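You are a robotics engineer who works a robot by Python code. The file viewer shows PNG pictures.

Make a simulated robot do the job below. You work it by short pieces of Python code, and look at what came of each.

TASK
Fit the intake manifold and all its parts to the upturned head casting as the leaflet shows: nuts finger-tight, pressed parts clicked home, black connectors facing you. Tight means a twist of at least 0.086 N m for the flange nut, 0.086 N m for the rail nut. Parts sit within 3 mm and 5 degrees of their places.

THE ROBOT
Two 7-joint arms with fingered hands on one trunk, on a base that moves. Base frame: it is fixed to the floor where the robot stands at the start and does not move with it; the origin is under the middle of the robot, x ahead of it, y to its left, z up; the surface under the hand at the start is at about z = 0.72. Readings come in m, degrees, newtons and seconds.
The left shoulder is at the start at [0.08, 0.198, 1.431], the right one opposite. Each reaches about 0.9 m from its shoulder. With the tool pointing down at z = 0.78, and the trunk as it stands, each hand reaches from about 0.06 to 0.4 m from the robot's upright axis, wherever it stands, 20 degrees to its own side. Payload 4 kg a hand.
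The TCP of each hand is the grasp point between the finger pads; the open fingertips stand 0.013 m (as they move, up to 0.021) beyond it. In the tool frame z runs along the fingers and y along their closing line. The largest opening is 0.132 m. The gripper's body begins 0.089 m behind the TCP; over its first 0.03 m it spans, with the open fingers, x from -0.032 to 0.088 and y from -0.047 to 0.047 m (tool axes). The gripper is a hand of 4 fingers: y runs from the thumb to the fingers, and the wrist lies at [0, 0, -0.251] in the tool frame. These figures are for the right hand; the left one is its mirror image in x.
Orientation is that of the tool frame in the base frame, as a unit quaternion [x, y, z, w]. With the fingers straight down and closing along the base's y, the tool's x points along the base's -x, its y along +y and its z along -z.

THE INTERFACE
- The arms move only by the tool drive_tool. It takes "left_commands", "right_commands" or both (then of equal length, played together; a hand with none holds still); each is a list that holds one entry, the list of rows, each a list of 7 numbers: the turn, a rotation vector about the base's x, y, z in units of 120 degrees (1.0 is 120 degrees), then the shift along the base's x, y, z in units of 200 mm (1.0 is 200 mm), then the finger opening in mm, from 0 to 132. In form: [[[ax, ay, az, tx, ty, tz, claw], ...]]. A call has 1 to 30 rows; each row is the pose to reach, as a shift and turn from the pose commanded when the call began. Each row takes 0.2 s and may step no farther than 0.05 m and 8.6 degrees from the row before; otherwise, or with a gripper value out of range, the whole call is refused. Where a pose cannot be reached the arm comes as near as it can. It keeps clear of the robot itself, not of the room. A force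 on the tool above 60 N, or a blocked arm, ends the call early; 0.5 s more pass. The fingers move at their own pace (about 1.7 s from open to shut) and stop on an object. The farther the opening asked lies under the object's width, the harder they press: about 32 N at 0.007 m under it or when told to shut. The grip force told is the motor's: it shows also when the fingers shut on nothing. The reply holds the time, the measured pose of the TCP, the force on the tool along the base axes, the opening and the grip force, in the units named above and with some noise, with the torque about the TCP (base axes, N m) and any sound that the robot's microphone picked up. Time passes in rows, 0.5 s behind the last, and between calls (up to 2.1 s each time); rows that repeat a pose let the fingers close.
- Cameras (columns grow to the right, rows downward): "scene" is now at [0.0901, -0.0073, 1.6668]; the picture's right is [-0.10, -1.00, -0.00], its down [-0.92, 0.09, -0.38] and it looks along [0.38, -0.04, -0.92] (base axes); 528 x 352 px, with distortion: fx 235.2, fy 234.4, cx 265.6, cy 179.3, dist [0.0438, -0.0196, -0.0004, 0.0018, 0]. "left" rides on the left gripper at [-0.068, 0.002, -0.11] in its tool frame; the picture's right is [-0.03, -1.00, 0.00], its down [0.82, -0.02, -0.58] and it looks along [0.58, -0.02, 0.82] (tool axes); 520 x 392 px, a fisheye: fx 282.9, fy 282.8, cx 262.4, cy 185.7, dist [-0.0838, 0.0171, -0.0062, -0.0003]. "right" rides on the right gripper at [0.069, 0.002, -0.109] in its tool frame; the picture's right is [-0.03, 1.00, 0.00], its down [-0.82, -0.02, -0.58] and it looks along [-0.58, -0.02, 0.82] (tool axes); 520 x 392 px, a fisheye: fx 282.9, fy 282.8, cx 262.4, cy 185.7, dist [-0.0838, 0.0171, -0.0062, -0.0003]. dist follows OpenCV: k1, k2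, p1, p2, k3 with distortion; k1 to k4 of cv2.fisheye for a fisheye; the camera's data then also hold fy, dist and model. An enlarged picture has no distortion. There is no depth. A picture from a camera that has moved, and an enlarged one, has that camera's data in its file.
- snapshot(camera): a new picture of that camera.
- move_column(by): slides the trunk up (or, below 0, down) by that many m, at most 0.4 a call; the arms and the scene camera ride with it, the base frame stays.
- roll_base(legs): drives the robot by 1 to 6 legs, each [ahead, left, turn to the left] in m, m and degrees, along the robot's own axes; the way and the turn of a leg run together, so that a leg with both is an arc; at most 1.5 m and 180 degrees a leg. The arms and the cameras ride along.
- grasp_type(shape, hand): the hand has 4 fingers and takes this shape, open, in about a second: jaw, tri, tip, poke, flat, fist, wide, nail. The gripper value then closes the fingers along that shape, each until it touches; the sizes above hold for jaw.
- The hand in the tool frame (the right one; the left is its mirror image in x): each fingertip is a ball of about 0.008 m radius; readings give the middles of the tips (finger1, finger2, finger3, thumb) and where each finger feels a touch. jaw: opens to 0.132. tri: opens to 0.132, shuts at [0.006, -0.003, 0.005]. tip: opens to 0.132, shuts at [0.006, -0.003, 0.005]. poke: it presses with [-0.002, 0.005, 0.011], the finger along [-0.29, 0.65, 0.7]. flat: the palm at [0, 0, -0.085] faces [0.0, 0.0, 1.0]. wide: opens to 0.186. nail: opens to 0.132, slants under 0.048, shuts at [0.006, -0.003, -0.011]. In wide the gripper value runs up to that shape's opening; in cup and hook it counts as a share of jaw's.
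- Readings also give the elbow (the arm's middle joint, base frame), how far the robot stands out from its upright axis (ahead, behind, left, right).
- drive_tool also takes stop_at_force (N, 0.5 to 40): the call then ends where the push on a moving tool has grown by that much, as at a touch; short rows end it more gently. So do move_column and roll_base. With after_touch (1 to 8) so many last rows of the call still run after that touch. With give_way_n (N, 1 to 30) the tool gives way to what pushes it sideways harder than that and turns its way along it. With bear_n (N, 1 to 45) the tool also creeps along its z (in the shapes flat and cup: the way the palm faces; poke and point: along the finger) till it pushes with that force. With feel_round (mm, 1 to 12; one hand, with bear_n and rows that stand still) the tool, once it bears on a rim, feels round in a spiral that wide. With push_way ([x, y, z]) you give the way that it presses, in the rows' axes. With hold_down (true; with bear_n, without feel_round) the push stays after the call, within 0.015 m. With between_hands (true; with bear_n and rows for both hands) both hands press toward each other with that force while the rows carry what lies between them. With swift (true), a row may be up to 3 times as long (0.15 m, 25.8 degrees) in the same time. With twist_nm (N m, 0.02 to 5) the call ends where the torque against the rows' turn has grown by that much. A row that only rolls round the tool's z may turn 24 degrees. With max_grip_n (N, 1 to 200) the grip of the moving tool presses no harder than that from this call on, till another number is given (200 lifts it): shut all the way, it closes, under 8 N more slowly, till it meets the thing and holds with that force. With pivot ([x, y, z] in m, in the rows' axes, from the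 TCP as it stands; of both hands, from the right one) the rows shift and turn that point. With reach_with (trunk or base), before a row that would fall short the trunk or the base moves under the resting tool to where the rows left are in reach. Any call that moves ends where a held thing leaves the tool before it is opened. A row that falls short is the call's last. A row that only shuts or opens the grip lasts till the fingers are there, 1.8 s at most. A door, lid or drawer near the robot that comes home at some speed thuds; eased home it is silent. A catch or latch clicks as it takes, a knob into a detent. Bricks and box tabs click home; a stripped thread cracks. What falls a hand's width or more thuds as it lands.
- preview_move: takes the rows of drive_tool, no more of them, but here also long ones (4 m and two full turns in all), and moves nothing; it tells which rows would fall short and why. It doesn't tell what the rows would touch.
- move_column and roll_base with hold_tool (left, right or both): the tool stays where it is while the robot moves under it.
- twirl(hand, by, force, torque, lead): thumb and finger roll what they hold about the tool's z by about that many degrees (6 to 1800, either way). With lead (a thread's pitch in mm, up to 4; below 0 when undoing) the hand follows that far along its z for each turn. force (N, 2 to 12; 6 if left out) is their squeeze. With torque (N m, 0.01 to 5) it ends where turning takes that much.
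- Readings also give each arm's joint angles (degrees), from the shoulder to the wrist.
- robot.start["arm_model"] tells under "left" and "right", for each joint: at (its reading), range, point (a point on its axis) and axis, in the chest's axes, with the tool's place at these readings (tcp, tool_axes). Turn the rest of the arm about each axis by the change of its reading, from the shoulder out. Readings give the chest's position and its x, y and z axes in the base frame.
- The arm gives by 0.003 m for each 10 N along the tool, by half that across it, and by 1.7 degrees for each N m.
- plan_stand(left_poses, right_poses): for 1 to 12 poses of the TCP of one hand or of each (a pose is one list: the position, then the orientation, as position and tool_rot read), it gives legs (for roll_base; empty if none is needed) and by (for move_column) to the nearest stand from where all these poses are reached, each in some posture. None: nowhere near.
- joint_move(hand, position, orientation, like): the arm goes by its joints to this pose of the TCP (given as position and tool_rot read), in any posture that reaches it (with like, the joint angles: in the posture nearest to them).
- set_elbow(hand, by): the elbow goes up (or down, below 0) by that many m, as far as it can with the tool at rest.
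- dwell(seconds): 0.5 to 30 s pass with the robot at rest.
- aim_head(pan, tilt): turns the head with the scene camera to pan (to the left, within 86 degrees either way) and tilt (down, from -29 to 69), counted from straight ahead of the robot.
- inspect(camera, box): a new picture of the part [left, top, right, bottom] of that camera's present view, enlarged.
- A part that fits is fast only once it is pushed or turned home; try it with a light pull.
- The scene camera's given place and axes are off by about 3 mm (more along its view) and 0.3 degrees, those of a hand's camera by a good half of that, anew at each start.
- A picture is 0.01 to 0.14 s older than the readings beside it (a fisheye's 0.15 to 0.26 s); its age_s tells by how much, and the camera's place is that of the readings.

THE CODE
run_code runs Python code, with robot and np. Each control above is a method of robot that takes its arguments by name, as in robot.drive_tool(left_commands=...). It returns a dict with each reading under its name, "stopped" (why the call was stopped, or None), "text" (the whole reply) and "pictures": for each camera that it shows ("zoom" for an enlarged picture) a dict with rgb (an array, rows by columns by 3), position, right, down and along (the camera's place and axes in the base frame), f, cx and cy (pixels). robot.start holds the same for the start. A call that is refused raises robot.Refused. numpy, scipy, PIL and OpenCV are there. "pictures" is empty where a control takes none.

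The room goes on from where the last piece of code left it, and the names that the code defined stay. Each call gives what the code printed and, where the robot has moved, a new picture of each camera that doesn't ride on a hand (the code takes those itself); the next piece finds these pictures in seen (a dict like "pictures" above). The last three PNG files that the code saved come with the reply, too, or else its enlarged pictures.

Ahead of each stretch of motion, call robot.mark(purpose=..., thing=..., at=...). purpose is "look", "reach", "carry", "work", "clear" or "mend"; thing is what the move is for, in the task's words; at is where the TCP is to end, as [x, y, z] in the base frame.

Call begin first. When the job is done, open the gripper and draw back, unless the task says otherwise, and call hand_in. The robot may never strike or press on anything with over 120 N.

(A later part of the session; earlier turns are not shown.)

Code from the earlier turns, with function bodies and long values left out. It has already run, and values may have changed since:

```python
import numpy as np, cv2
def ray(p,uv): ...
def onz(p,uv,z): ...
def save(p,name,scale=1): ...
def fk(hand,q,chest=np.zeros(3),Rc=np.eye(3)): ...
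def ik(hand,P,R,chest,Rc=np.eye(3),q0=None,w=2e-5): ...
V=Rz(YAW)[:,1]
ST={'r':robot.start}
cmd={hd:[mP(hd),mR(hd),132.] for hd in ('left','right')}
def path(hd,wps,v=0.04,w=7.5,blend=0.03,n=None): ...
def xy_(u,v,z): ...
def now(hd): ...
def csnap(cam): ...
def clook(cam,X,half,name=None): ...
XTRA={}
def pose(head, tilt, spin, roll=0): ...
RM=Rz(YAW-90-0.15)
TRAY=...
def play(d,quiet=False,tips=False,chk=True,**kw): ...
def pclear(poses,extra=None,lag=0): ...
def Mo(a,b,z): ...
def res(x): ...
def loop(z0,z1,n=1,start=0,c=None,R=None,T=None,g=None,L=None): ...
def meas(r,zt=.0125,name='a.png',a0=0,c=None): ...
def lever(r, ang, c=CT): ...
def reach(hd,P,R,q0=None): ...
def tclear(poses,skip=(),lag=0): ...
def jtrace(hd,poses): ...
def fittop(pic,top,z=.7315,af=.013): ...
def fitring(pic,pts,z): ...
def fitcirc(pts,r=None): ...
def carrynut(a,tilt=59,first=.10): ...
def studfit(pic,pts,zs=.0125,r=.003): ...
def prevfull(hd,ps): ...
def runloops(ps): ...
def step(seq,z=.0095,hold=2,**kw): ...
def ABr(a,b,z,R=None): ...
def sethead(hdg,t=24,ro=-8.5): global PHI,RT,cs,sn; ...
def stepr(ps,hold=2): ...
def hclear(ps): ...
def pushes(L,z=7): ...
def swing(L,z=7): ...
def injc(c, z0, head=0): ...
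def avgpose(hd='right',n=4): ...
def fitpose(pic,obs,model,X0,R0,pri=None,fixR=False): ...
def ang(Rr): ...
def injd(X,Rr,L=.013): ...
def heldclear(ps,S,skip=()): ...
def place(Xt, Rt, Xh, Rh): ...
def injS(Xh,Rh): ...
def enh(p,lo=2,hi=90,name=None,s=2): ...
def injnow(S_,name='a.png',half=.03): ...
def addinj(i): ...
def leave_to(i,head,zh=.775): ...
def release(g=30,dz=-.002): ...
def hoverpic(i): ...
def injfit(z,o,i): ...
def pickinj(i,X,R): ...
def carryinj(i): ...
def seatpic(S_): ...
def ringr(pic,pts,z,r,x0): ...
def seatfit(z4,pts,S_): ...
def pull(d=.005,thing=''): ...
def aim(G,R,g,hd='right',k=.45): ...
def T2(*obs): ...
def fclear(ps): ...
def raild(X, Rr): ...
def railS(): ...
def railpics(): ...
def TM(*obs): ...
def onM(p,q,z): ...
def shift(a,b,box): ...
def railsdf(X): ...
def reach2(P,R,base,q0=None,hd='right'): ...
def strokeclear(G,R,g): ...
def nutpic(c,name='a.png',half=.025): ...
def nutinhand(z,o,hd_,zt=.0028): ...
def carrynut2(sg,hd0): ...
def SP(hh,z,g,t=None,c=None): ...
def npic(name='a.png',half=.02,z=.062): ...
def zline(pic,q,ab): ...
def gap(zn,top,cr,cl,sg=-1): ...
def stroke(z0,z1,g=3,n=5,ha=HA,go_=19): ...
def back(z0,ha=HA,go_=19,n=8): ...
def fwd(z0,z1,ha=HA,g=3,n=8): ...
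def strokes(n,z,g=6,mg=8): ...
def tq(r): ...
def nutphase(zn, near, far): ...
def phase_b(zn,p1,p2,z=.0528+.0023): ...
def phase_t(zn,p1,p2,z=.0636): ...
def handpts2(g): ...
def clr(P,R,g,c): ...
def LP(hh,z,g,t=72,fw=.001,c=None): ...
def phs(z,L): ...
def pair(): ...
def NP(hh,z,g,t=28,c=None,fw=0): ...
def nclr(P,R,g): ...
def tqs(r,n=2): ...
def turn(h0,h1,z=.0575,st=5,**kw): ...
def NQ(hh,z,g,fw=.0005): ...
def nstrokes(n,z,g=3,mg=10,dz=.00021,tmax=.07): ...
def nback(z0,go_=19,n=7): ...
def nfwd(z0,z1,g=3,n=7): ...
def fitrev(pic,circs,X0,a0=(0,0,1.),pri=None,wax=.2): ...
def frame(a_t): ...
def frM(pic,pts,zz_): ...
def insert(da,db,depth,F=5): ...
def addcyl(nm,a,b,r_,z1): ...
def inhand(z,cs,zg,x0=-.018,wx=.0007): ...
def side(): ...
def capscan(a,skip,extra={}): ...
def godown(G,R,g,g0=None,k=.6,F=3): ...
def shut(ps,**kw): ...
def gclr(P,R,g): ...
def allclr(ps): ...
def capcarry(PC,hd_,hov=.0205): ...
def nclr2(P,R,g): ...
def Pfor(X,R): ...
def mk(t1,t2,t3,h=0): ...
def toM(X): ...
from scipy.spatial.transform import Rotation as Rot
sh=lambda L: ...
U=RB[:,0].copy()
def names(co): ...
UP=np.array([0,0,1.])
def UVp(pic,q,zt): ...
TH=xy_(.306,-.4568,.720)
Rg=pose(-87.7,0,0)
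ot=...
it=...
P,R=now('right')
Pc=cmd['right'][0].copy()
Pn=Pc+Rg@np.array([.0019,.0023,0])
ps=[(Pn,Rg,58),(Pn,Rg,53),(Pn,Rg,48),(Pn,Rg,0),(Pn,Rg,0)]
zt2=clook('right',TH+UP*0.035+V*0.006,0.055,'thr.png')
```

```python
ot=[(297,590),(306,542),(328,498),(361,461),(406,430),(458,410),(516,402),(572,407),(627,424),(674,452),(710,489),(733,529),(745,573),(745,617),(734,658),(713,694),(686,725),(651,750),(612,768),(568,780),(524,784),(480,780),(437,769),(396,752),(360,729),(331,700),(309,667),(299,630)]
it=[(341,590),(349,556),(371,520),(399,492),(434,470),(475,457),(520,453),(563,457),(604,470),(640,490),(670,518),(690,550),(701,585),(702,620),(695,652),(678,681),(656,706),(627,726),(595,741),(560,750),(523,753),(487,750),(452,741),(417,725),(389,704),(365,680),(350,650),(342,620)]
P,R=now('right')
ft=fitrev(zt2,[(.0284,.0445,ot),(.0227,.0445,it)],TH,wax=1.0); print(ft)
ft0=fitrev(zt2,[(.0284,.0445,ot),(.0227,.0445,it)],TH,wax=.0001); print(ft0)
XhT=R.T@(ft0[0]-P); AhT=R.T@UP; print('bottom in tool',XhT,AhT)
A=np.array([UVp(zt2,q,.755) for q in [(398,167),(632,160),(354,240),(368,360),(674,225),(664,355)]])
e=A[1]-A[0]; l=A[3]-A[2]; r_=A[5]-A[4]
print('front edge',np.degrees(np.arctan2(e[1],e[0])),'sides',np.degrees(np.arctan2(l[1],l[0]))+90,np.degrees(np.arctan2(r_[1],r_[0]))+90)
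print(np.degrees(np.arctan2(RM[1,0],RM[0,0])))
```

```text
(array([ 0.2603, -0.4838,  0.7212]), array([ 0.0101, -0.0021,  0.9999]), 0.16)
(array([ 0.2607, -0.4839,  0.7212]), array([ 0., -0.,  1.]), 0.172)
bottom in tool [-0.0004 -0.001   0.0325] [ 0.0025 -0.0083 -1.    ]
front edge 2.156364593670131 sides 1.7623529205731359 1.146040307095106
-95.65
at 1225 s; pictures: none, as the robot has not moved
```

```python
Pc,Rc=cmd['right'][0].copy(),cmd['right'][1].copy()
Rnow=R.copy()
RT=Rot.from_euler('z',87.95,degrees=True).as_matrix()@Rnow
print(RT)
def PT(X,R_): return X-R_@XhT
SP0=Mo(.0009,.1058,0)
PhT=PT(Mo(.0009,.1058,.111),RT)
wps=[(Pc+UP*0.012,Rc,0),(Pc+UP*0.07,Rc,0),
     (xy_(.41,-.42,.98),pose(0,16,-62),0),
     (xy_(.53,-.28,1.13),pose(0,22,-28),0),
     (xy_(.615,-.12,1.135),pose(0,9,-5),0),
     (PhT+UP*0.02,RT,0),(PhT,RT,0)]
ps=path('right',wps,v=0.028,w=5,blend=0.04)
ps=[(Pc+UP*0.005,Rc,0)]+ps
print(len(ps), [round(p[0][2],3) for p in ps[:5]])
J=jtrace('right',ps); print(np.round(J[::2]).astype(int))
ST_=[[0.0285*np.cos(t),0.0285*np.sin(t),.034,.001] for t in np.linspace(0,2*np.pi,16,endpoint=False)]+[[.047,y,zq,.001] for y in(-.018,0,.018) for zq in (-.002,.025)]
ST_=np.array(ST_)
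print(heldclear(ps,ST_,skip=('spigot',)), pclear([(p[0],p[1],40) for p in ps],XTRA))
pv=prevfull('right',ps); print(pv)
```

```text
[[-0.9954  0.096  -0.0033]
 [ 0.096   0.9954 -0.008 ]
 [ 0.0025 -0.0083 -1.    ]]
31 [np.float64(0.761), np.float64(0.771), np.float64(0.798), np.float64(0.824), np.float64(0.848)]
[[ 44 -22  22  94 142 115 101   0]
 [ 44 -24  26  98 136 125  96   0]
 [ 42 -25  30 104 130 136  87   0]
 [ 39 -25  34 107 128 142  78   0]
 [ 36 -24  39 109 125 149  70   0]
 [ 33 -24  46 108 123 154  63   0]
 [ 26 -25  56 102 117 159  57   0]
 [ 19 -24  64  96 111 163  52   0]
 [ 12 -22  74  86 109 163  49   0]
 [  6 -17  79  78 107 163  46   0]
 [  0  -9  82  64 105 163  44   0]
 [ -6   3  79  51 104 163  42   0]
 [-11  17  70  41 105 161  41   0]
 [-14  33  55  34 109 158  43   0]
 [-17  51  35  28 118 149  52   0]
 [-18  55  27  29 123 144  56   0]]
(27.3, 30, 'plenum') (35.0, (30, 'spigot', 24))
every row is in reach
right fingertips at the last pose, as now bent (base frame): [[0.622, -0.072, 1.081], [0.658, -0.076, 1.081], [0.653, -0.128, 1.082], [0.616, -0.125, 1.082]]
at 1225 s; pictures: scene
```

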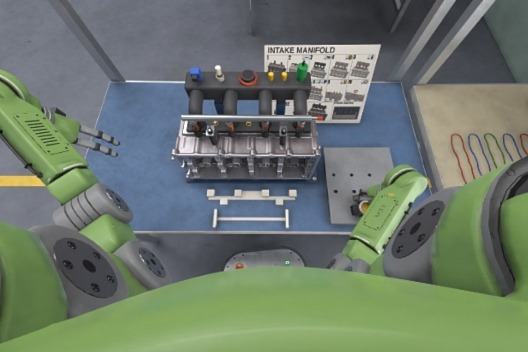

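```python
robot.mark(purpose='carry',thing='throttle body',at=[float(v) for v in PT(Mo(.0009,.1058,.0895),RT)])
r=play({'right':ps},tips=True)
TRAY.pop('thr',None); TRAY.pop('thrbox',None)
P,R=now('right'); print(toM(P)*1000,toM(cmd['right'][0])*1000)
pr=csnap('right'); save(pr,'r.png',2)
zt3=clook('right',P+R@np.array([0.004,0,0.005]),0.05,'thr.png')
zs=clook('scene',Mo(0,.106,.11),0.07,'thr_s.png')
```

```text
R t1233.6 [ 0.6372 -0.1027  1.0874] uv [ 0.6441 -0.0412] yaw -5.6 tilt [ 0.  -0.7] F [0.0, 0.3, -2.8] M [-0.02, -0.01, 0.04] op 0.0393 gf 20.0
   tips [[0.018, 0.0272, 0.0048], [-0.0183, 0.0262, 0.0049], [-0.0175, -0.0257, 0.0041], [0.0187, -0.0266, 0.0031]]
   | right_touch: [[0.0157, 0.0228, 0.0051], [-0.0152, 0.0227, 0.0039], [-0.0156, -0.0226, 0.0035], [0.0169, -0.0236, 0.004]] | stops so far: 1
[  0.3958 104.8077 143.0838] [ -0.4124 105.4399 143.5229]
at 1234 s; pictures: scene, r.png, thr.png, thr_s.png
```

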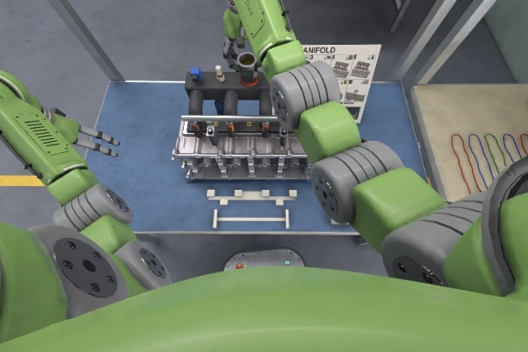

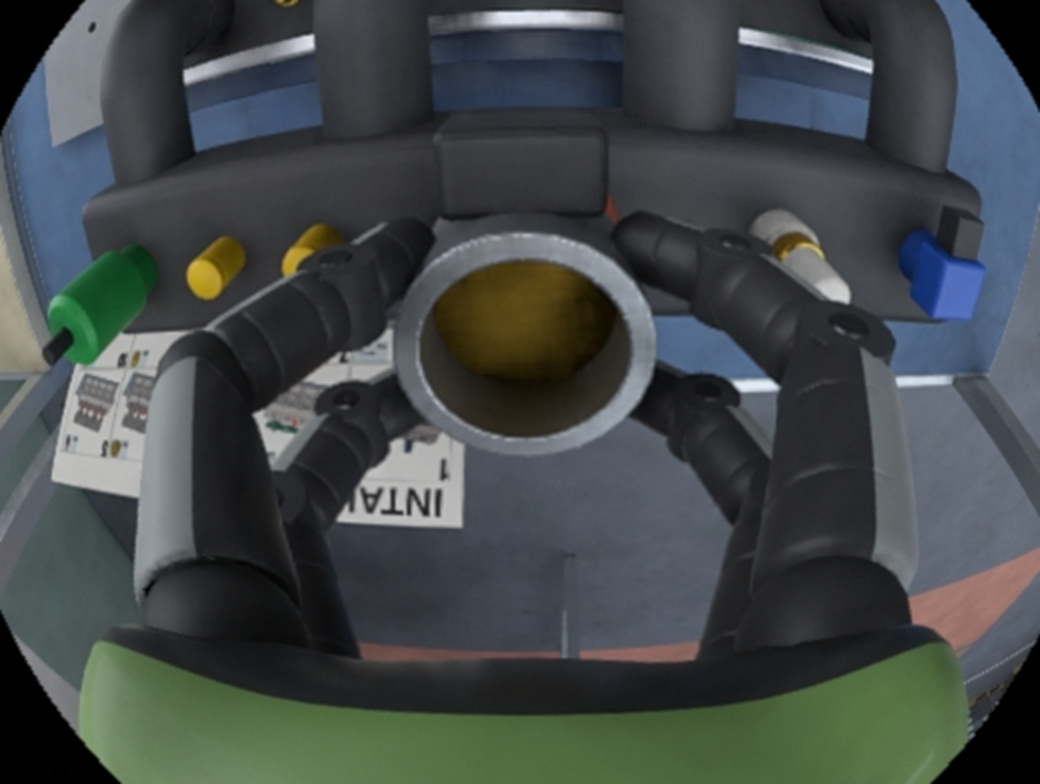

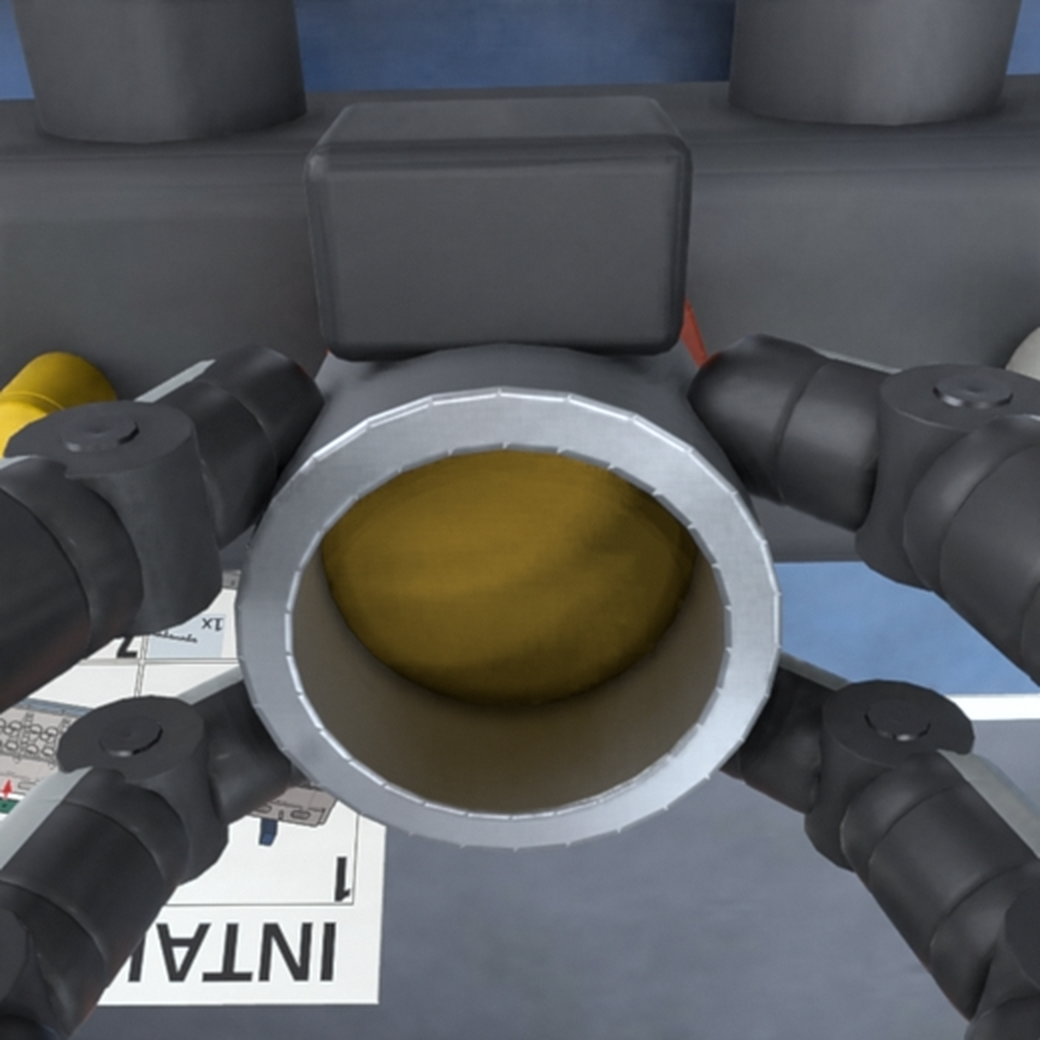

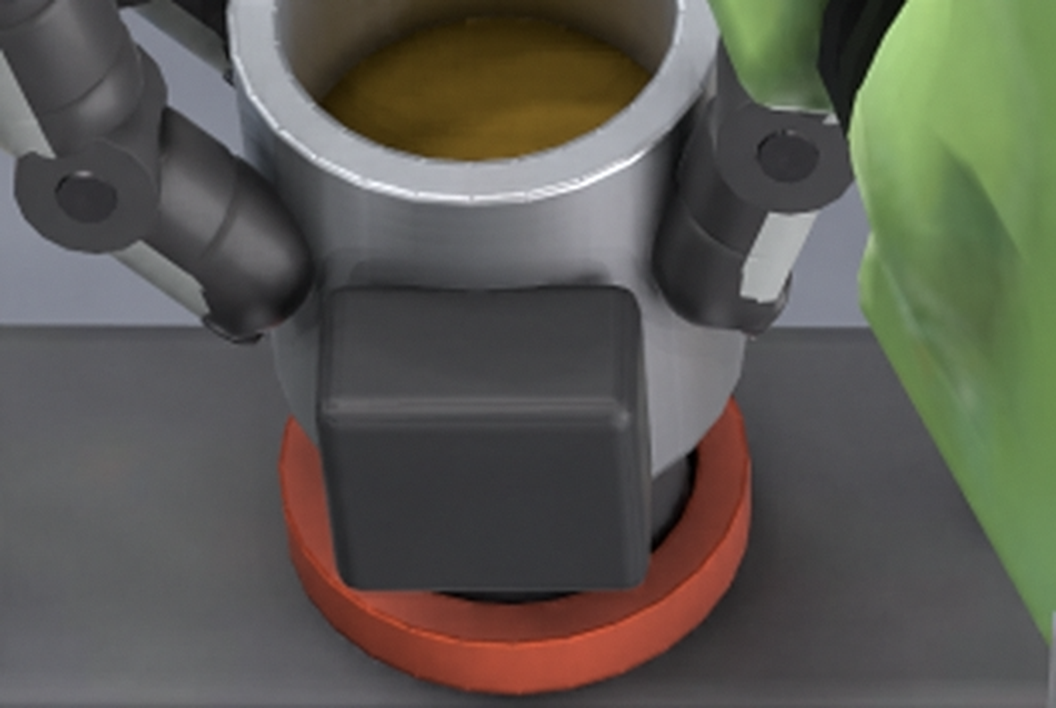

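```python
za=clook('right',Mo(.09,.106,.09),0.035,'a.png')
zb_=clook('right',Mo(-.0845,.106,.095),0.03,'b.png')
zs=clook('scene',Mo(0,.10,.115),0.085,'thr_s.png')
print(zs['rgb'].shape)
```

```text
(354, 528, 3)
at 1234 s; pictures: a.png, b.png, thr_s.png
```

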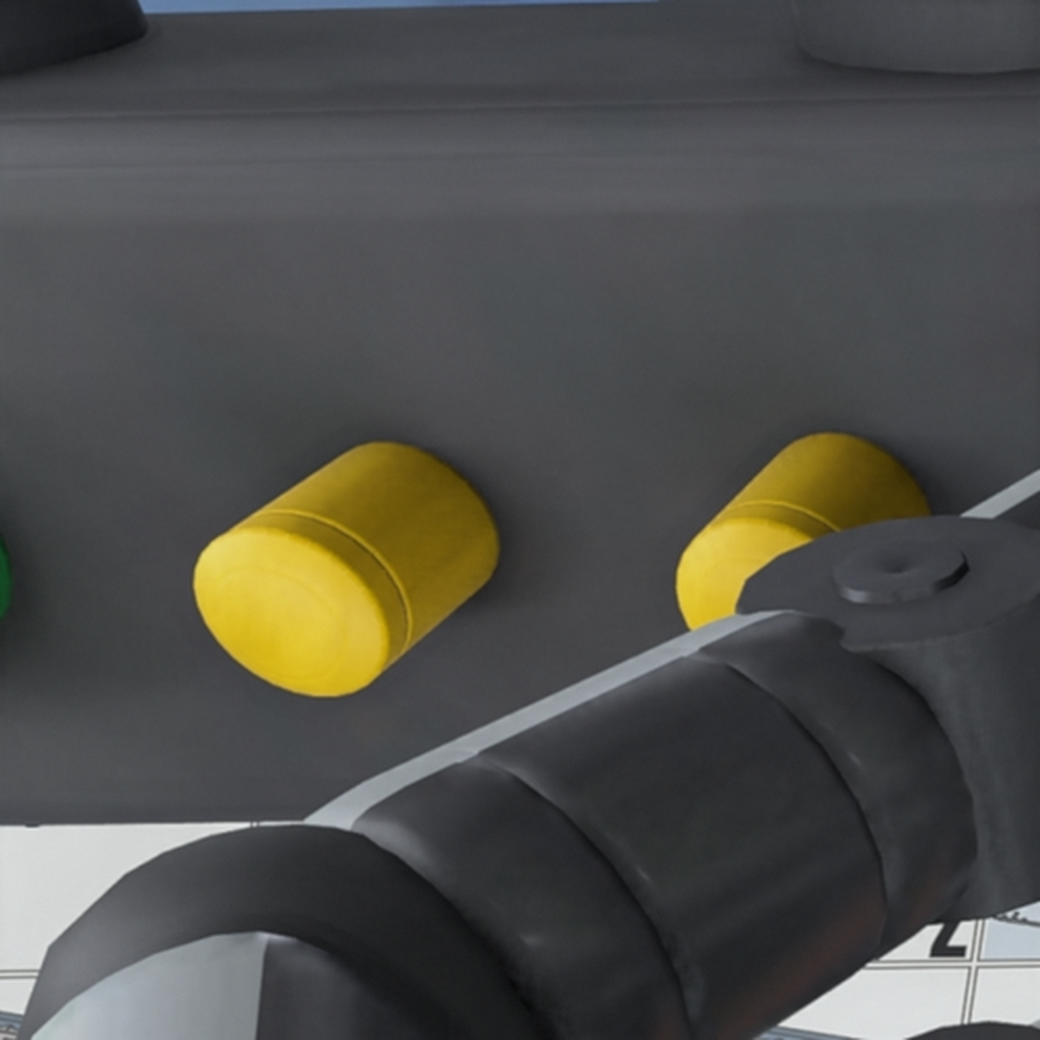

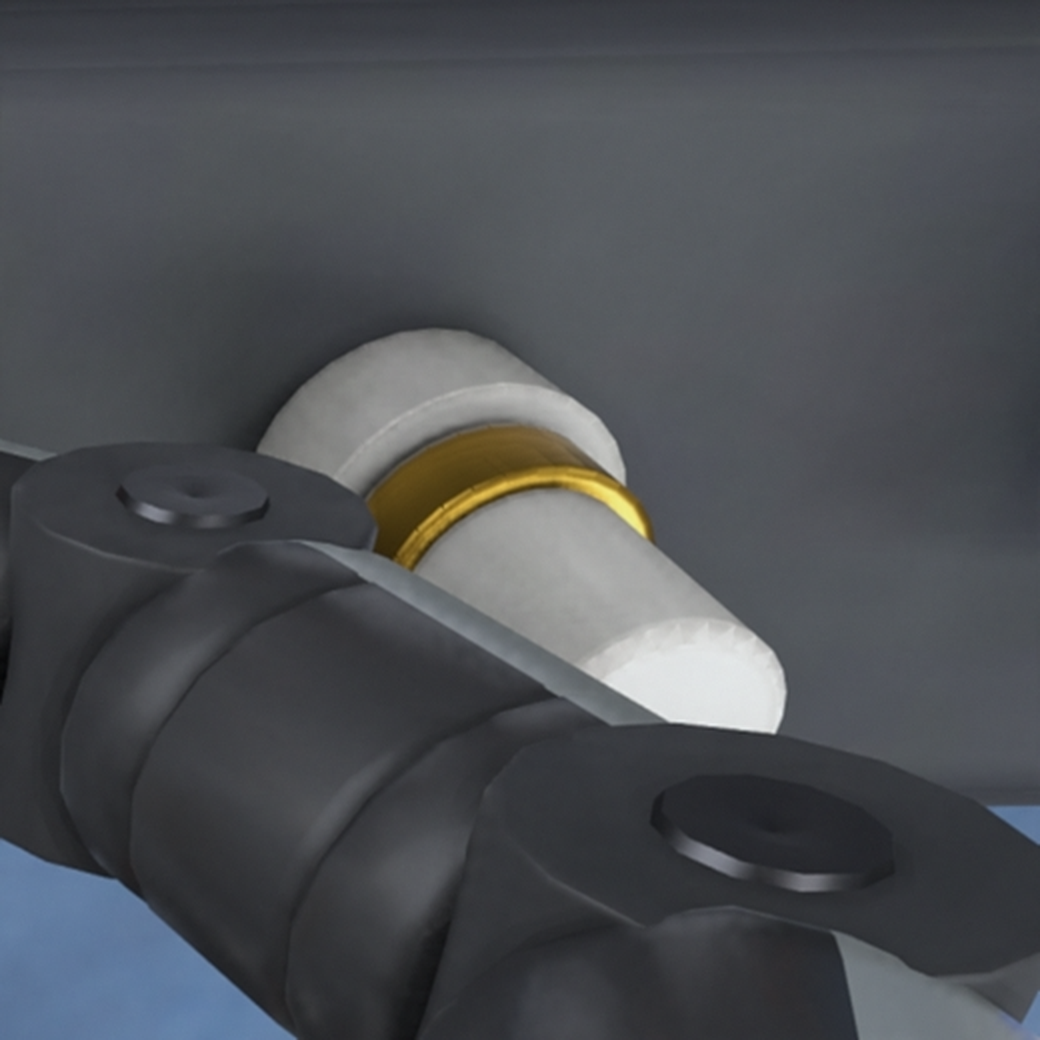

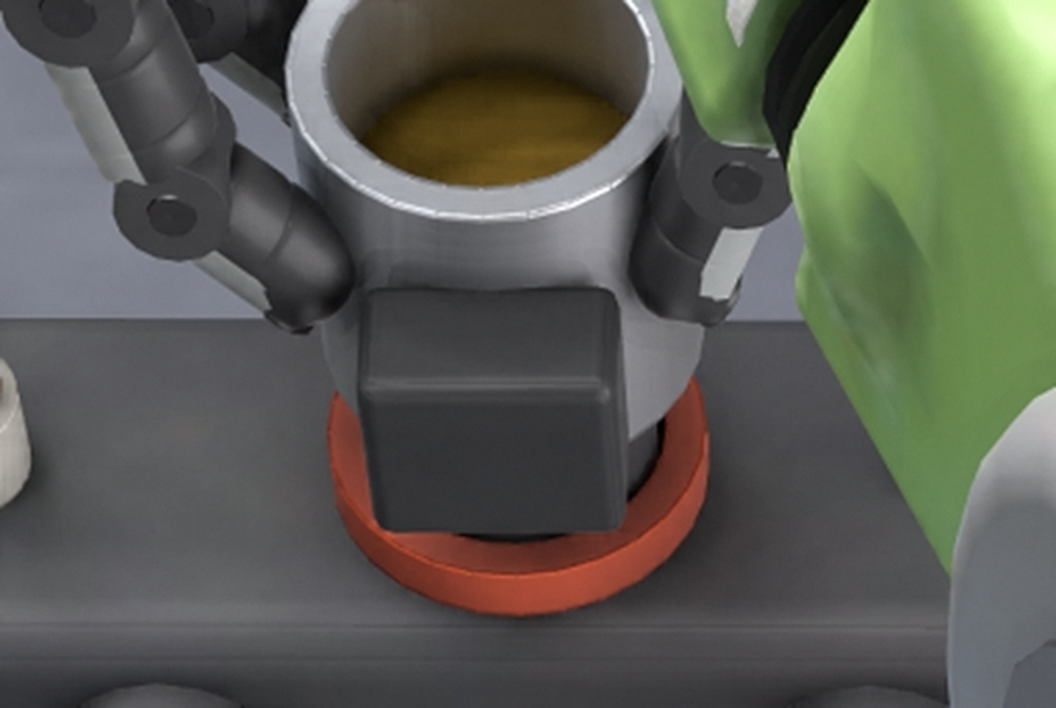

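```python
ot=[(237,612),(247,555),(273,502),(314,457),(368,421),(431,397),(500,388),(568,393),(632,414),(689,447),(733,491),(762,541),(778,594),(779,648),(766,697),(742,741),(708,778),(666,808),(620,830),(569,843),(516,849),(463,845),(412,833),(364,812),(319,783),(284,749),(257,708),(241,661)]
it=[(286,612),(297,570),(322,529),(356,494),(400,466),(451,450),(504,444),(558,449),(608,465),(653,492),(690,526),(715,566),(729,607),(731,649),(722,690),(703,726),(675,757),(641,782),(601,801),(559,813),(516,817),(472,814),(429,802),(388,784),(352,758),(322,728),(300,692),(288,653)]
ft=fitrev(zt3,[(.0284,.0445,ot),(.0227,.0445,it)],Mo(0,.106,.111),wax=1.0); print(ft,toM(ft[0])*1000, toM(ft[0]+ft[1]*.0445)*1000)
print('in tool',R.T@(ft[0]-P),R.T@ft[1])
# references
c2=[(352,448),(380,442),(420,449),(455,470),(482,500),(497,535),(494,570)]
c1=[(800,439),(830,432),(865,440),(895,460),(918,487),(930,512)]
wb=[(258,448),(285,403),(325,367),(375,340),(430,328),(470,332)]
print(frM(za,c2,.0815),frM(za,c1,.0815),frM(zb_,wb,.0815))
seam2=[(265,512),(300,512),(340,530),(375,560),(400,595),(410,630)]
top2=[(194,585),(205,550),(240,528),(285,531),(330,553),(368,590),(390,640),(378,678),(335,697),(285,689),(235,657),(205,620)]
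print(frM(za,top2,.1015))
for q in [(687,300),(697,330),(709,357),(330,352)]: 
    print([np.round(toM(onz(zt3,np.array(q)/2.,Mo(0,0,z_)[2]))*1000,1) for z_ in (.0815,.0895)])
# scene
so=[(286,70),(295,120),(325,165),(370,198),(430,217),(490,221),(550,214),(610,187),(655,145),(678,105)]
si=[(326,70),(333,110),(360,148),(405,175),(450,186),(490,188),(540,182),(590,160),(630,122),(648,80),(645,35),(345,15)]
sr=[(328,440),(337,480),(360,518),(400,550),(450,569),(510,575),(570,569),(625,548),(670,515),(700,470),(708,430),(697,382),(335,397)]
srb=[(345,530),(380,575),(430,602),(480,614),(520,616),(570,611),(625,590),(670,555),(700,510)]
sb=[(325,355),(338,390),(356,412),(632,438),(670,410),(695,375)]
zt_=toM(ft[0]+ft[1]*.0445)[2]
print('scene top',frM(zs,so,zt_),frM(zs,si,zt_),'bottom',frM(zs,sb,zt_-.0445),'ring',frM(zs,sr,.0895),frM(zs,srb,.0815))
```

```text
(array([ 0.6378, -0.1036,  1.0549]), array([-0.0106, -0.007 ,  0.9999]), 0.299) [  1.2057 105.5147 110.5797] [  1.5609 105.0747 155.0762]
in tool [-0.0006 -0.0004  0.0325] [ 0.008  -0.0197 -0.9998]
(array([113.2, 105.8,  81.5]), np.float64(7.71), np.float64(0.01)) (array([ 72.1, 105.7,  81.5]), np.float64(7.59), np.float64(0.06)) (array([-85.8, 105.6,  81.5]), np.float64(11.65), np.float64(0.01))
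(array([113. , 105.9, 101.5]), np.float64(7.77), np.float64(0.03))
[array([-24.6,  92.1,  81.5]), array([-23.6,  89.6,  89.5])]
[array([-26.4,  96.7,  81.5]), array([-25.3,  94. ,  89.5])]
[array([-28.6, 100.9,  81.5]), array([-27.3,  98. ,  89.5])]
[array([29.8, 99. , 81.5]), array([28.3, 96.1, 89.5])]
scene top (array([ -2.5, 104.8, 155.1]), np.float64(27.33), np.float64(0.08)) (array([ -2.2, 105.7, 155.1]), np.float64(22.34), np.float64(0.09)) bottom (array([ -1.3, 105.9, 110.6]), np.float64(28.26), np.float64(0.02)) ring (array([ -2.2, 106.9,  89.5]), np.float64(28.58), np.float64(0.08)) (array([ -2.5, 107.1,  81.5]), np.float64(28.7), np.float64(0.11))
at 1234 s; pictures: none, as the robot has not moved
```

```python
Pc,Rc=cmd['right'][0].copy(),cmd['right'][1].copy()
dl=Mo(-.0003,-.0005,0)-Mo(0,0,0)
dz=[.002,.004,.006,.008,.010,.012,.014,.016,.018,.020,.022,.024]
ps=[(Pc+dl-UP*d,Rc,0) for d in dz]
r=play({'right':ps},tips=True,stop_at_force=6)
P,R=now('right'); print(toM(P)*1000)
zs=clook('scene',Mo(0,.10,.105),0.085,'thr_s.png')
```

```text
R t1236.5 [ 0.6375 -0.1005  1.0689] uv [ 0.6442 -0.039 ] yaw -5.5 tilt [-0.1 -0.2] F [5.4, 2.0, -4.5] M [0.2, -0.02, 0.01] op 0.0372 gf 19.4
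   tips [[0.0188, 0.0247, 0.004], [-0.0173, 0.0243, 0.0041], [-0.0183, -0.0246, 0.0041], [0.0203, -0.0236, 0.0034]]
   | right_touch: [[0.0154, 0.0227, 0.0106], [-0.0146, 0.0234, 0.0122], [-0.0147, -0.0231, 0.0121], [0.0174, -0.022, 0.0042]] | heard: snap | stops so far: 1 | stopped in row 12 (right hand): the force on the tool changed by as much as was asked; the commanded pose now lies on the row's line, as far along as the tool got
[ -1.8001 104.9077 124.6351]
at 1236 s; pictures: scene, thr_s.png
```

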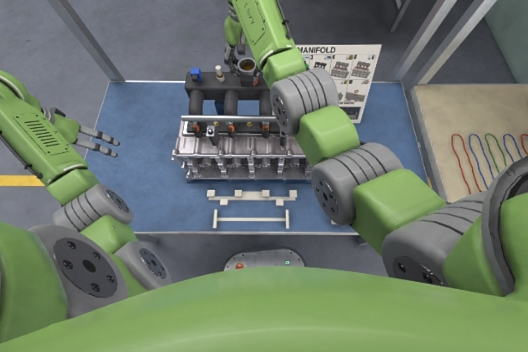

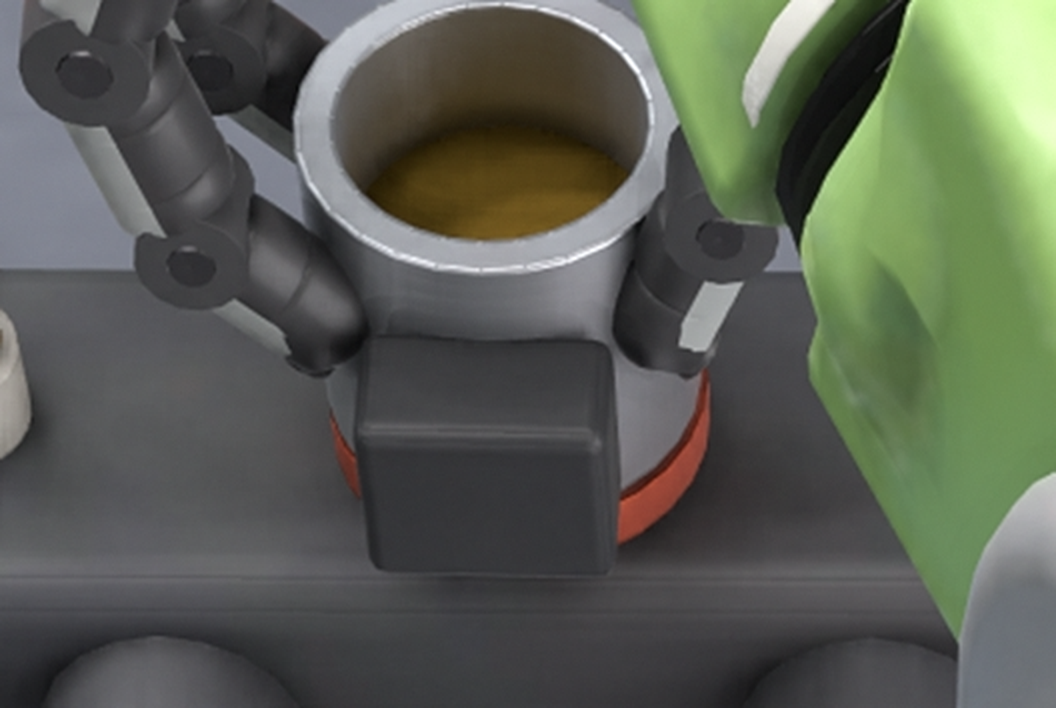

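```python
zt3=clook('right',P+R@np.array([0.012,0,0.005]),0.05,'thr.png')
Pc,Rc=cmd['right'][0].copy(),cmd['right'][1].copy()
print(toM(Pc)*1000)
robot.mark(purpose='work',thing='throttle body',at=[float(v) for v in Pc+UP*0.0015])
ps=[(Pc+UP*.0008,Rc,0),(Pc+UP*.0015,Rc,0),(Pc+UP*.0015,Rc,0),(Pc+UP*.0015,Rc,0)]
r=play({'right':ps},tips=True)
P,R=now('right'); print(toM(P)*1000)
zs=clook('scene',Mo(0,.10,.105),0.085,'thr_s.png')
```

```text
[ -1.8002 104.9054 124.6386]
R t1237.3 [ 0.6374 -0.1004  1.069 ] uv [ 0.6441 -0.0389] yaw -5.5 tilt [-0.1 -0.3] F [7.1, 0.4, -7.2] M [0.18, -0.04, 0.02] op 0.0372 gf 19.9
   tips [[0.0188, 0.0247, 0.004], [-0.0173, 0.0243, 0.0041], [-0.0183, -0.0246, 0.0041], [0.0203, -0.0236, 0.0034]]
   | right_mean force: [6.47, 0.85, -6.45] | right_touch: [[0.0153, 0.0234, 0.0097], [-0.0143, 0.0229, 0.0118], [-0.0136, -0.0235, 0.0121], [0.0177, -0.0223, 0.0043]] | stops so far: 1
[ -1.9015 104.8095 124.7435]
at 1237 s; pictures: scene, thr.png, thr_s.png
```

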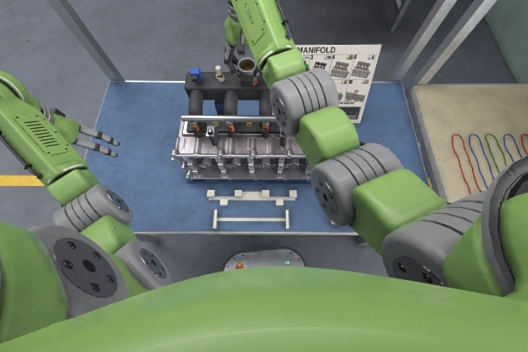

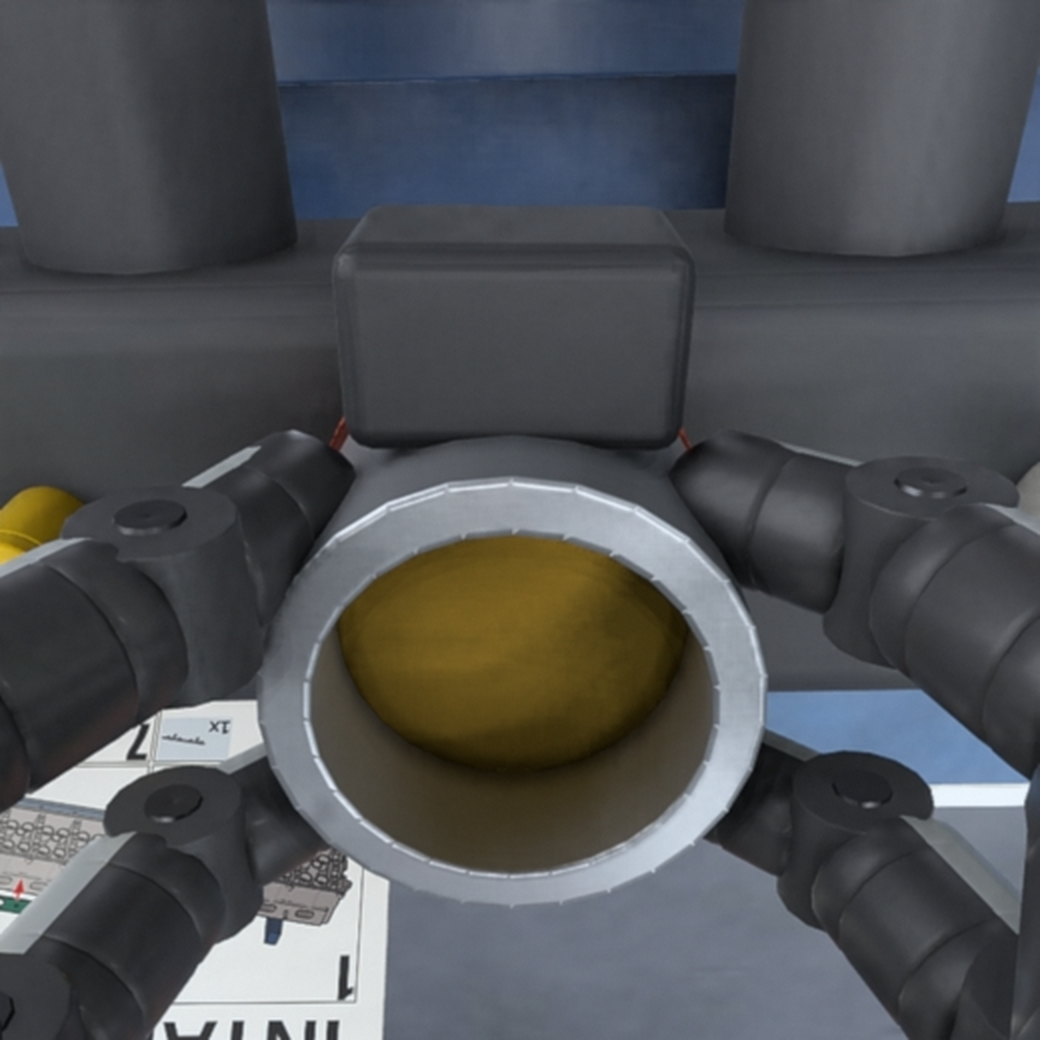

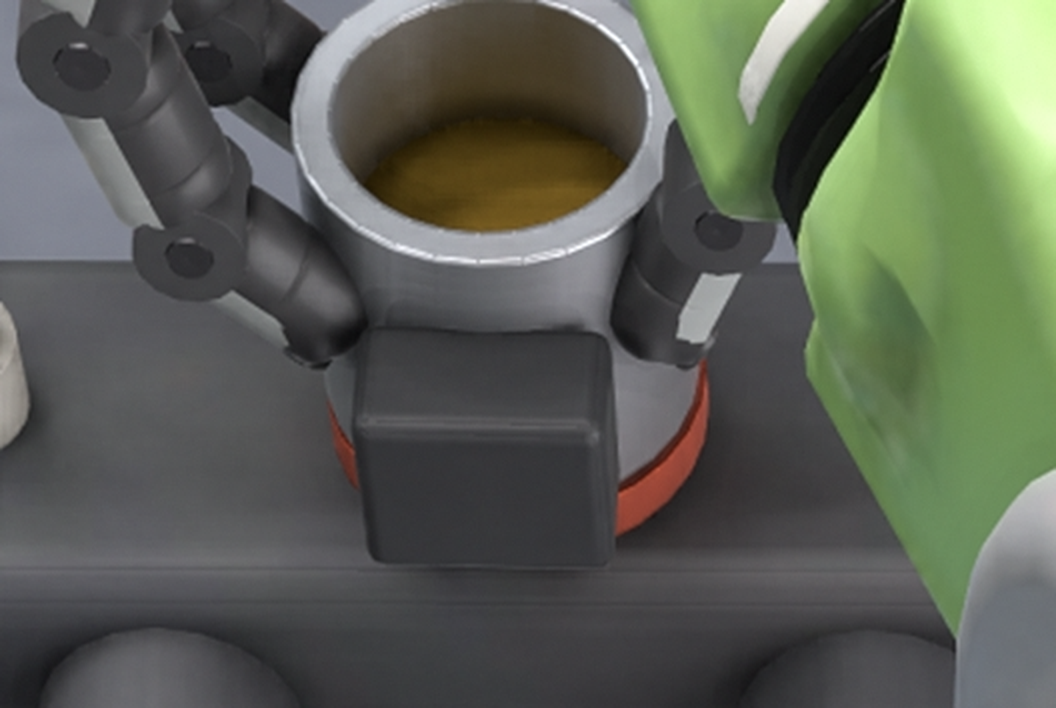

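```python
addcyl('thr',.0007,.106,.029,.134)
print(XTRA.keys() if isinstance(XTRA,dict) else type(XTRA))
Pc,Rc=cmd['right'][0].copy(),cmd['right'][1].copy()
R0_=pose(0,0,0)
FARt=np.array([-.018,.0003,.005])
GK=xy_(.3002,-.5410,.7385)
Pk=GK-R0_@FARt
rel=[(Pc-UP*.0012,Rc,48),(Pc-UP*.0012,Rc,58),(Pc-UP*.001,Rc,60),(Pc+UP*.004,Rc,60)]
keep=[c.copy() if hasattr(c,'copy') else c for c in cmd['right']]
cmd['right']=[rel[-1][0],Rc,60]
wps=[(Pc+UP*.035,Rc,60),
     (xy_(.61,-.11,1.13),pose(0,9,0),56),
     (xy_(.52,-.28,1.115),pose(0,22,0),50),
     (xy_(.40,-.45,.98),pose(0,18,0),44),
     (Pk+UP*.11+U*.01,pose(0,4,0),40),
     (Pk+UP*.026,R0_,40)]
ps=rel+path('right',wps,v=0.035,w=6,blend=0.04)
cmd['right']=keep
print(len(ps),[round(p[2]) for p in ps],[round(p[0][2],3) for p in ps[:8]])
J=jtrace('right',ps); print(np.round(J[::2]).astype(int))
X2={k:v for k,v in XTRA.items() if k!='thr'} if isinstance(XTRA,dict) else XTRA
print(pclear(ps[:5],X2), pclear(ps[5:],XTRA), pclear(ps[5:],XTRA,lag=1), tclear(ps[-5:]))
pv=prevfull('right',ps); print(pv)
```

```text
dict_keys(['inj0', 'inj1', 'inj2', 'inj3', 'rail', 'greenb', 'greenn', 'whiteb', 'blueb', 'cap2', 'cap1', 'thr'])
30 [48, 58, 60, 60, 60, 59, 57, 56, 55, 54, 53, 52, 51, 50, 49, 48, 47, 46, 46, 45, 44, 43, 43, 42, 41, 40, 40, 40, 40, 40] [np.float64(1.069), np.float64(1.069), np.float64(1.069), np.float64(1.074), np.float64(1.092), np.float64(1.11), np.float64(1.121), np.float64(1.126)]
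[[-18  52  25  35 122 145  56   0]
 [-18  52  25  35 122 145  56   0]
 [-18  53  28  32 119 149  53   0]
 [-16  33  56  33 110 157  42   0]
 [-11  12  75  41 107 159  35   0]
 [ -5  -6  84  54 108 158  30   0]
 [  2 -20  86  71 113 155  26   0]
 [ 11 -29  82  83 119 152  22   0]
 [ 21 -34  76  90 126 147  18   0]
 [ 31 -37  71  94 133 142  13   0]
 [ 42 -38  66  95 140 136   7   0]
 [ 49 -38  63  90 140 134   0   0]
 [ 56 -36  61  83 140 129  -5   0]
 [ 60 -33  57  76 141 121  -6   0]
 [ 60 -29  51  70 145 111   0   0]]
(-3.0, (0, 'thr', 12)) (18.1, (0, 'thr', 24)) (18.1, (0, 'thr', 24)) (17.8, 4, 'knob')
every row is in reach
right fingertips at the last pose, as now bent (base frame): [[0.213, -0.539, 0.765], [0.248, -0.543, 0.765], [0.244, -0.592, 0.766], [0.206, -0.587, 0.766]]
at 1237 s; pictures: scene
```

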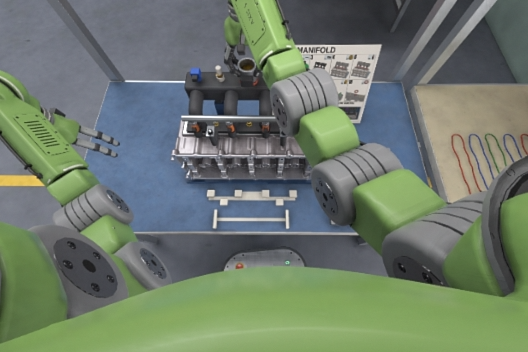

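```python
gs=[48,60,60,60]+[60]*17+[56,52,48,44,40,40,40,40,40]
assert len(gs)==len(ps)
ps=[(p[0],p[1],g) for p,g in zip(ps,gs)]
robot.mark(purpose='clear',thing='throttle body',at=[float(v) for v in ps[5][0]])
r=play({'right':ps[:4]},tips=True)
robot.mark(purpose='reach',thing='purple cover',at=[float(v) for v in Pk])
r=play({'right':ps[4:]},tips=True)
zp=clook('right',GK,0.045,'pur.png')
zs=clook('scene',Mo(0,.10,.115),0.10,'thr_s.png')
```

```text
R t1239.0 [ 0.6358 -0.1006  1.0749] uv [ 0.6425 -0.0392] yaw -5.5 tilt [-0.2 -0.6] F [0.1, -0.5, -0.3] M [0.0, 0.0, 0.01] op 0.0609 gf 0.0
   tips [[0.018, 0.0375, 0.0049], [-0.0176, 0.0379, 0.0049], [-0.0169, -0.038, 0.0062], [0.0174, -0.0379, 0.0054]]
   | stops so far: 1
R t1243.1 [ 0.358  -0.4776  0.9849] uv [ 0.4022 -0.4411] yaw -5.4 tilt [17.6 -1.7] F [0.6, -0.5, 0.0] M [0.03, 0.01, 0.0] op 0.0432 gf 11.7
   tips [[0.0173, 0.0261, 0.0025], [-0.0181, 0.0259, 0.0033], [-0.0186, -0.0253, 0.0037], [0.0174, -0.0276, 0.0039]]
   | the right upper arm leant on something, up to 40 N | hardest press of base, trunk or arm so far: 38 N | stops so far: 2 | stopped in row 19 (right hand): the arm was blocked (upper arm on the robot's body); the commanded pose is now the measured one
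Traceback (most recent call last):
  File "code463", line 7, in <module>
    r=play({'right':ps[4:]},tips=True)
  File "code82", line 9, in play
    raise Stop(r['stopped'])
Stop: stopped in row 19 (right hand): the arm was blocked (upper arm on the robot's body); the commanded pose is now the measured one
at 1243 s; hardest press of base, trunk or arm so far: 38 N; pictures: scene
```

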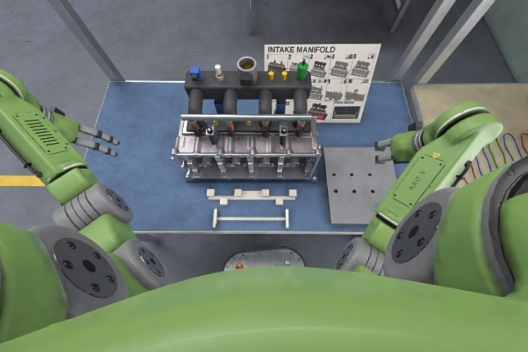

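```python
print(ST['r']['text'])
print(cmd['right'])
import inspect
print(jtrace('right',[(cmd['right'][0],cmd['right'][1],40)]))
```

```text
clock: 1243.1
left_position: [0.474, 0.3877, 0.9659]
left_tool_rot: [0.998, -0.043, 0.045, 0.003]
left_force: [-0.1, -0.4, -0.1]
left_moment: [0.0, 0.03, -0.01]
left_opening: 0.131
left_gripper_force: 0.1
left_shape: wide
left_fingertips: [[-0.0186, 0.0731, 0.0046], [0.0173, 0.0746, 0.0056], [0.0176, -0.0733, 0.0053], [-0.0188, -0.0732, 0.0046]]
left_joint angles: [36.4, 7.6, 52.6, 53.2, 129.2, 140.8, -4.4]
left_elbow: [0.2151, 0.2144, 1.1298]
right_position: [0.3582, -0.4763, 0.9832]
right_tool_rot: [0.046, 0.987, -0.006, 0.156]
right_force: [0.6, -0.5, 0.0]
right_moment: [0.03, 0.01, 0.0]
right_opening: 0.0432
right_gripper_force: 11.7
right_shape: tip
right_fingertips: [[0.0173, 0.0261, 0.0025], [-0.0181, 0.0259, 0.0033], [-0.0186, -0.0253, 0.0037], [0.0174, -0.0276, 0.0039]]
right_joint angles: [39.6, -42.1, 71.9, 91.5, 140.6, 134.5, 9.9]
right_elbow: [0.0646, -0.2945, 1.093]
right joints allow a turn about the tool's z of: [180.0, 0.0]
the right upper arm leant on something, up to 40 N
trunk travel left (down, up): [-0.758, 0.082]
robot x, y, heading: [-0.0184, -0.0914, 0.0]
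stands out: [0.525, 0.275, 0.565, 0.448]
chest position: [-0.0157, -0.0919, 1.3481]
chest axes: [[1.0, -0.0019, -0.0017], [0.0019, 1.0, -0.0007], [0.0017, 0.0007, 1.0]]
head pan, tilt: [-5.4, 67.5]
hardest press of base, trunk or arm so far: 38 N
stops so far: 2
stopped in row 19 (right hand): the arm was blocked (upper arm on the robot's body); the commanded pose is now the measured one
[array([ 0.3582, -0.4774,  0.9849]), array([[-0.947 ,  0.0939,  0.3071],
       [ 0.0894,  0.9956, -0.0287],
       [-0.3085,  0.0003, -0.9512]]), 40]
[[ 39.565  -41.3922  71.9929  90.6008 140.4435 134.5514   9.9233   0.    ]]
at 1243 s; hardest press of base, trunk or arm so far: 38 N; pictures: none, as the robot has not moved
```

```python
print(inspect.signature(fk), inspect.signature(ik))
q=np.array(ST['r']['right_joint angles'])
o=fk('right',q); print(type(o), [np.shape(x) for x in o] if isinstance(o,tuple) else np.shape(o)); print(o)
am=robot.start['arm_model']['right']; print(np.round(am['point'],3)); print(np.round(am['axis'],3)); print(am['at'])
```

```text
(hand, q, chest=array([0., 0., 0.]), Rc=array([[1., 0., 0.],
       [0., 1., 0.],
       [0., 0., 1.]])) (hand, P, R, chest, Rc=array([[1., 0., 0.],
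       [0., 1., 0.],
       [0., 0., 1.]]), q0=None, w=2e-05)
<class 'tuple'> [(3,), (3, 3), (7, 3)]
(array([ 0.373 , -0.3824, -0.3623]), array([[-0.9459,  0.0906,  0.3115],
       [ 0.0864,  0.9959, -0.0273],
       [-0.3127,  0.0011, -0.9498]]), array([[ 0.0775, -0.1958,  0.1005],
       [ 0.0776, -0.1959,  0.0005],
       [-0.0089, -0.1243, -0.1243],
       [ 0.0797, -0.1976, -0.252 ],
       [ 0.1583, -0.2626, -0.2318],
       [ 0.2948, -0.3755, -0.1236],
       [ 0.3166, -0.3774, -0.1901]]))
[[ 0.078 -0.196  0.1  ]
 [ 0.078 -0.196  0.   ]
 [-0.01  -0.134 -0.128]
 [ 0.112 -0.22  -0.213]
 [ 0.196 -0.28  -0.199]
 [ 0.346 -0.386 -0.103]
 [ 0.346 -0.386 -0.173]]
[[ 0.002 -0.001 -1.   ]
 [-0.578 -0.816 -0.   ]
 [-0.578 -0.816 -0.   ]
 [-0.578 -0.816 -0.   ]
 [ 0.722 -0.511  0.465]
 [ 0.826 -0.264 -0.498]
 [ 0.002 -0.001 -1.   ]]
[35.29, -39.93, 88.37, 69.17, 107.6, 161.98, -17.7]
at 1243 s; hardest press of base, trunk or arm so far: 38 N; pictures: none, as the robot has not moved
```

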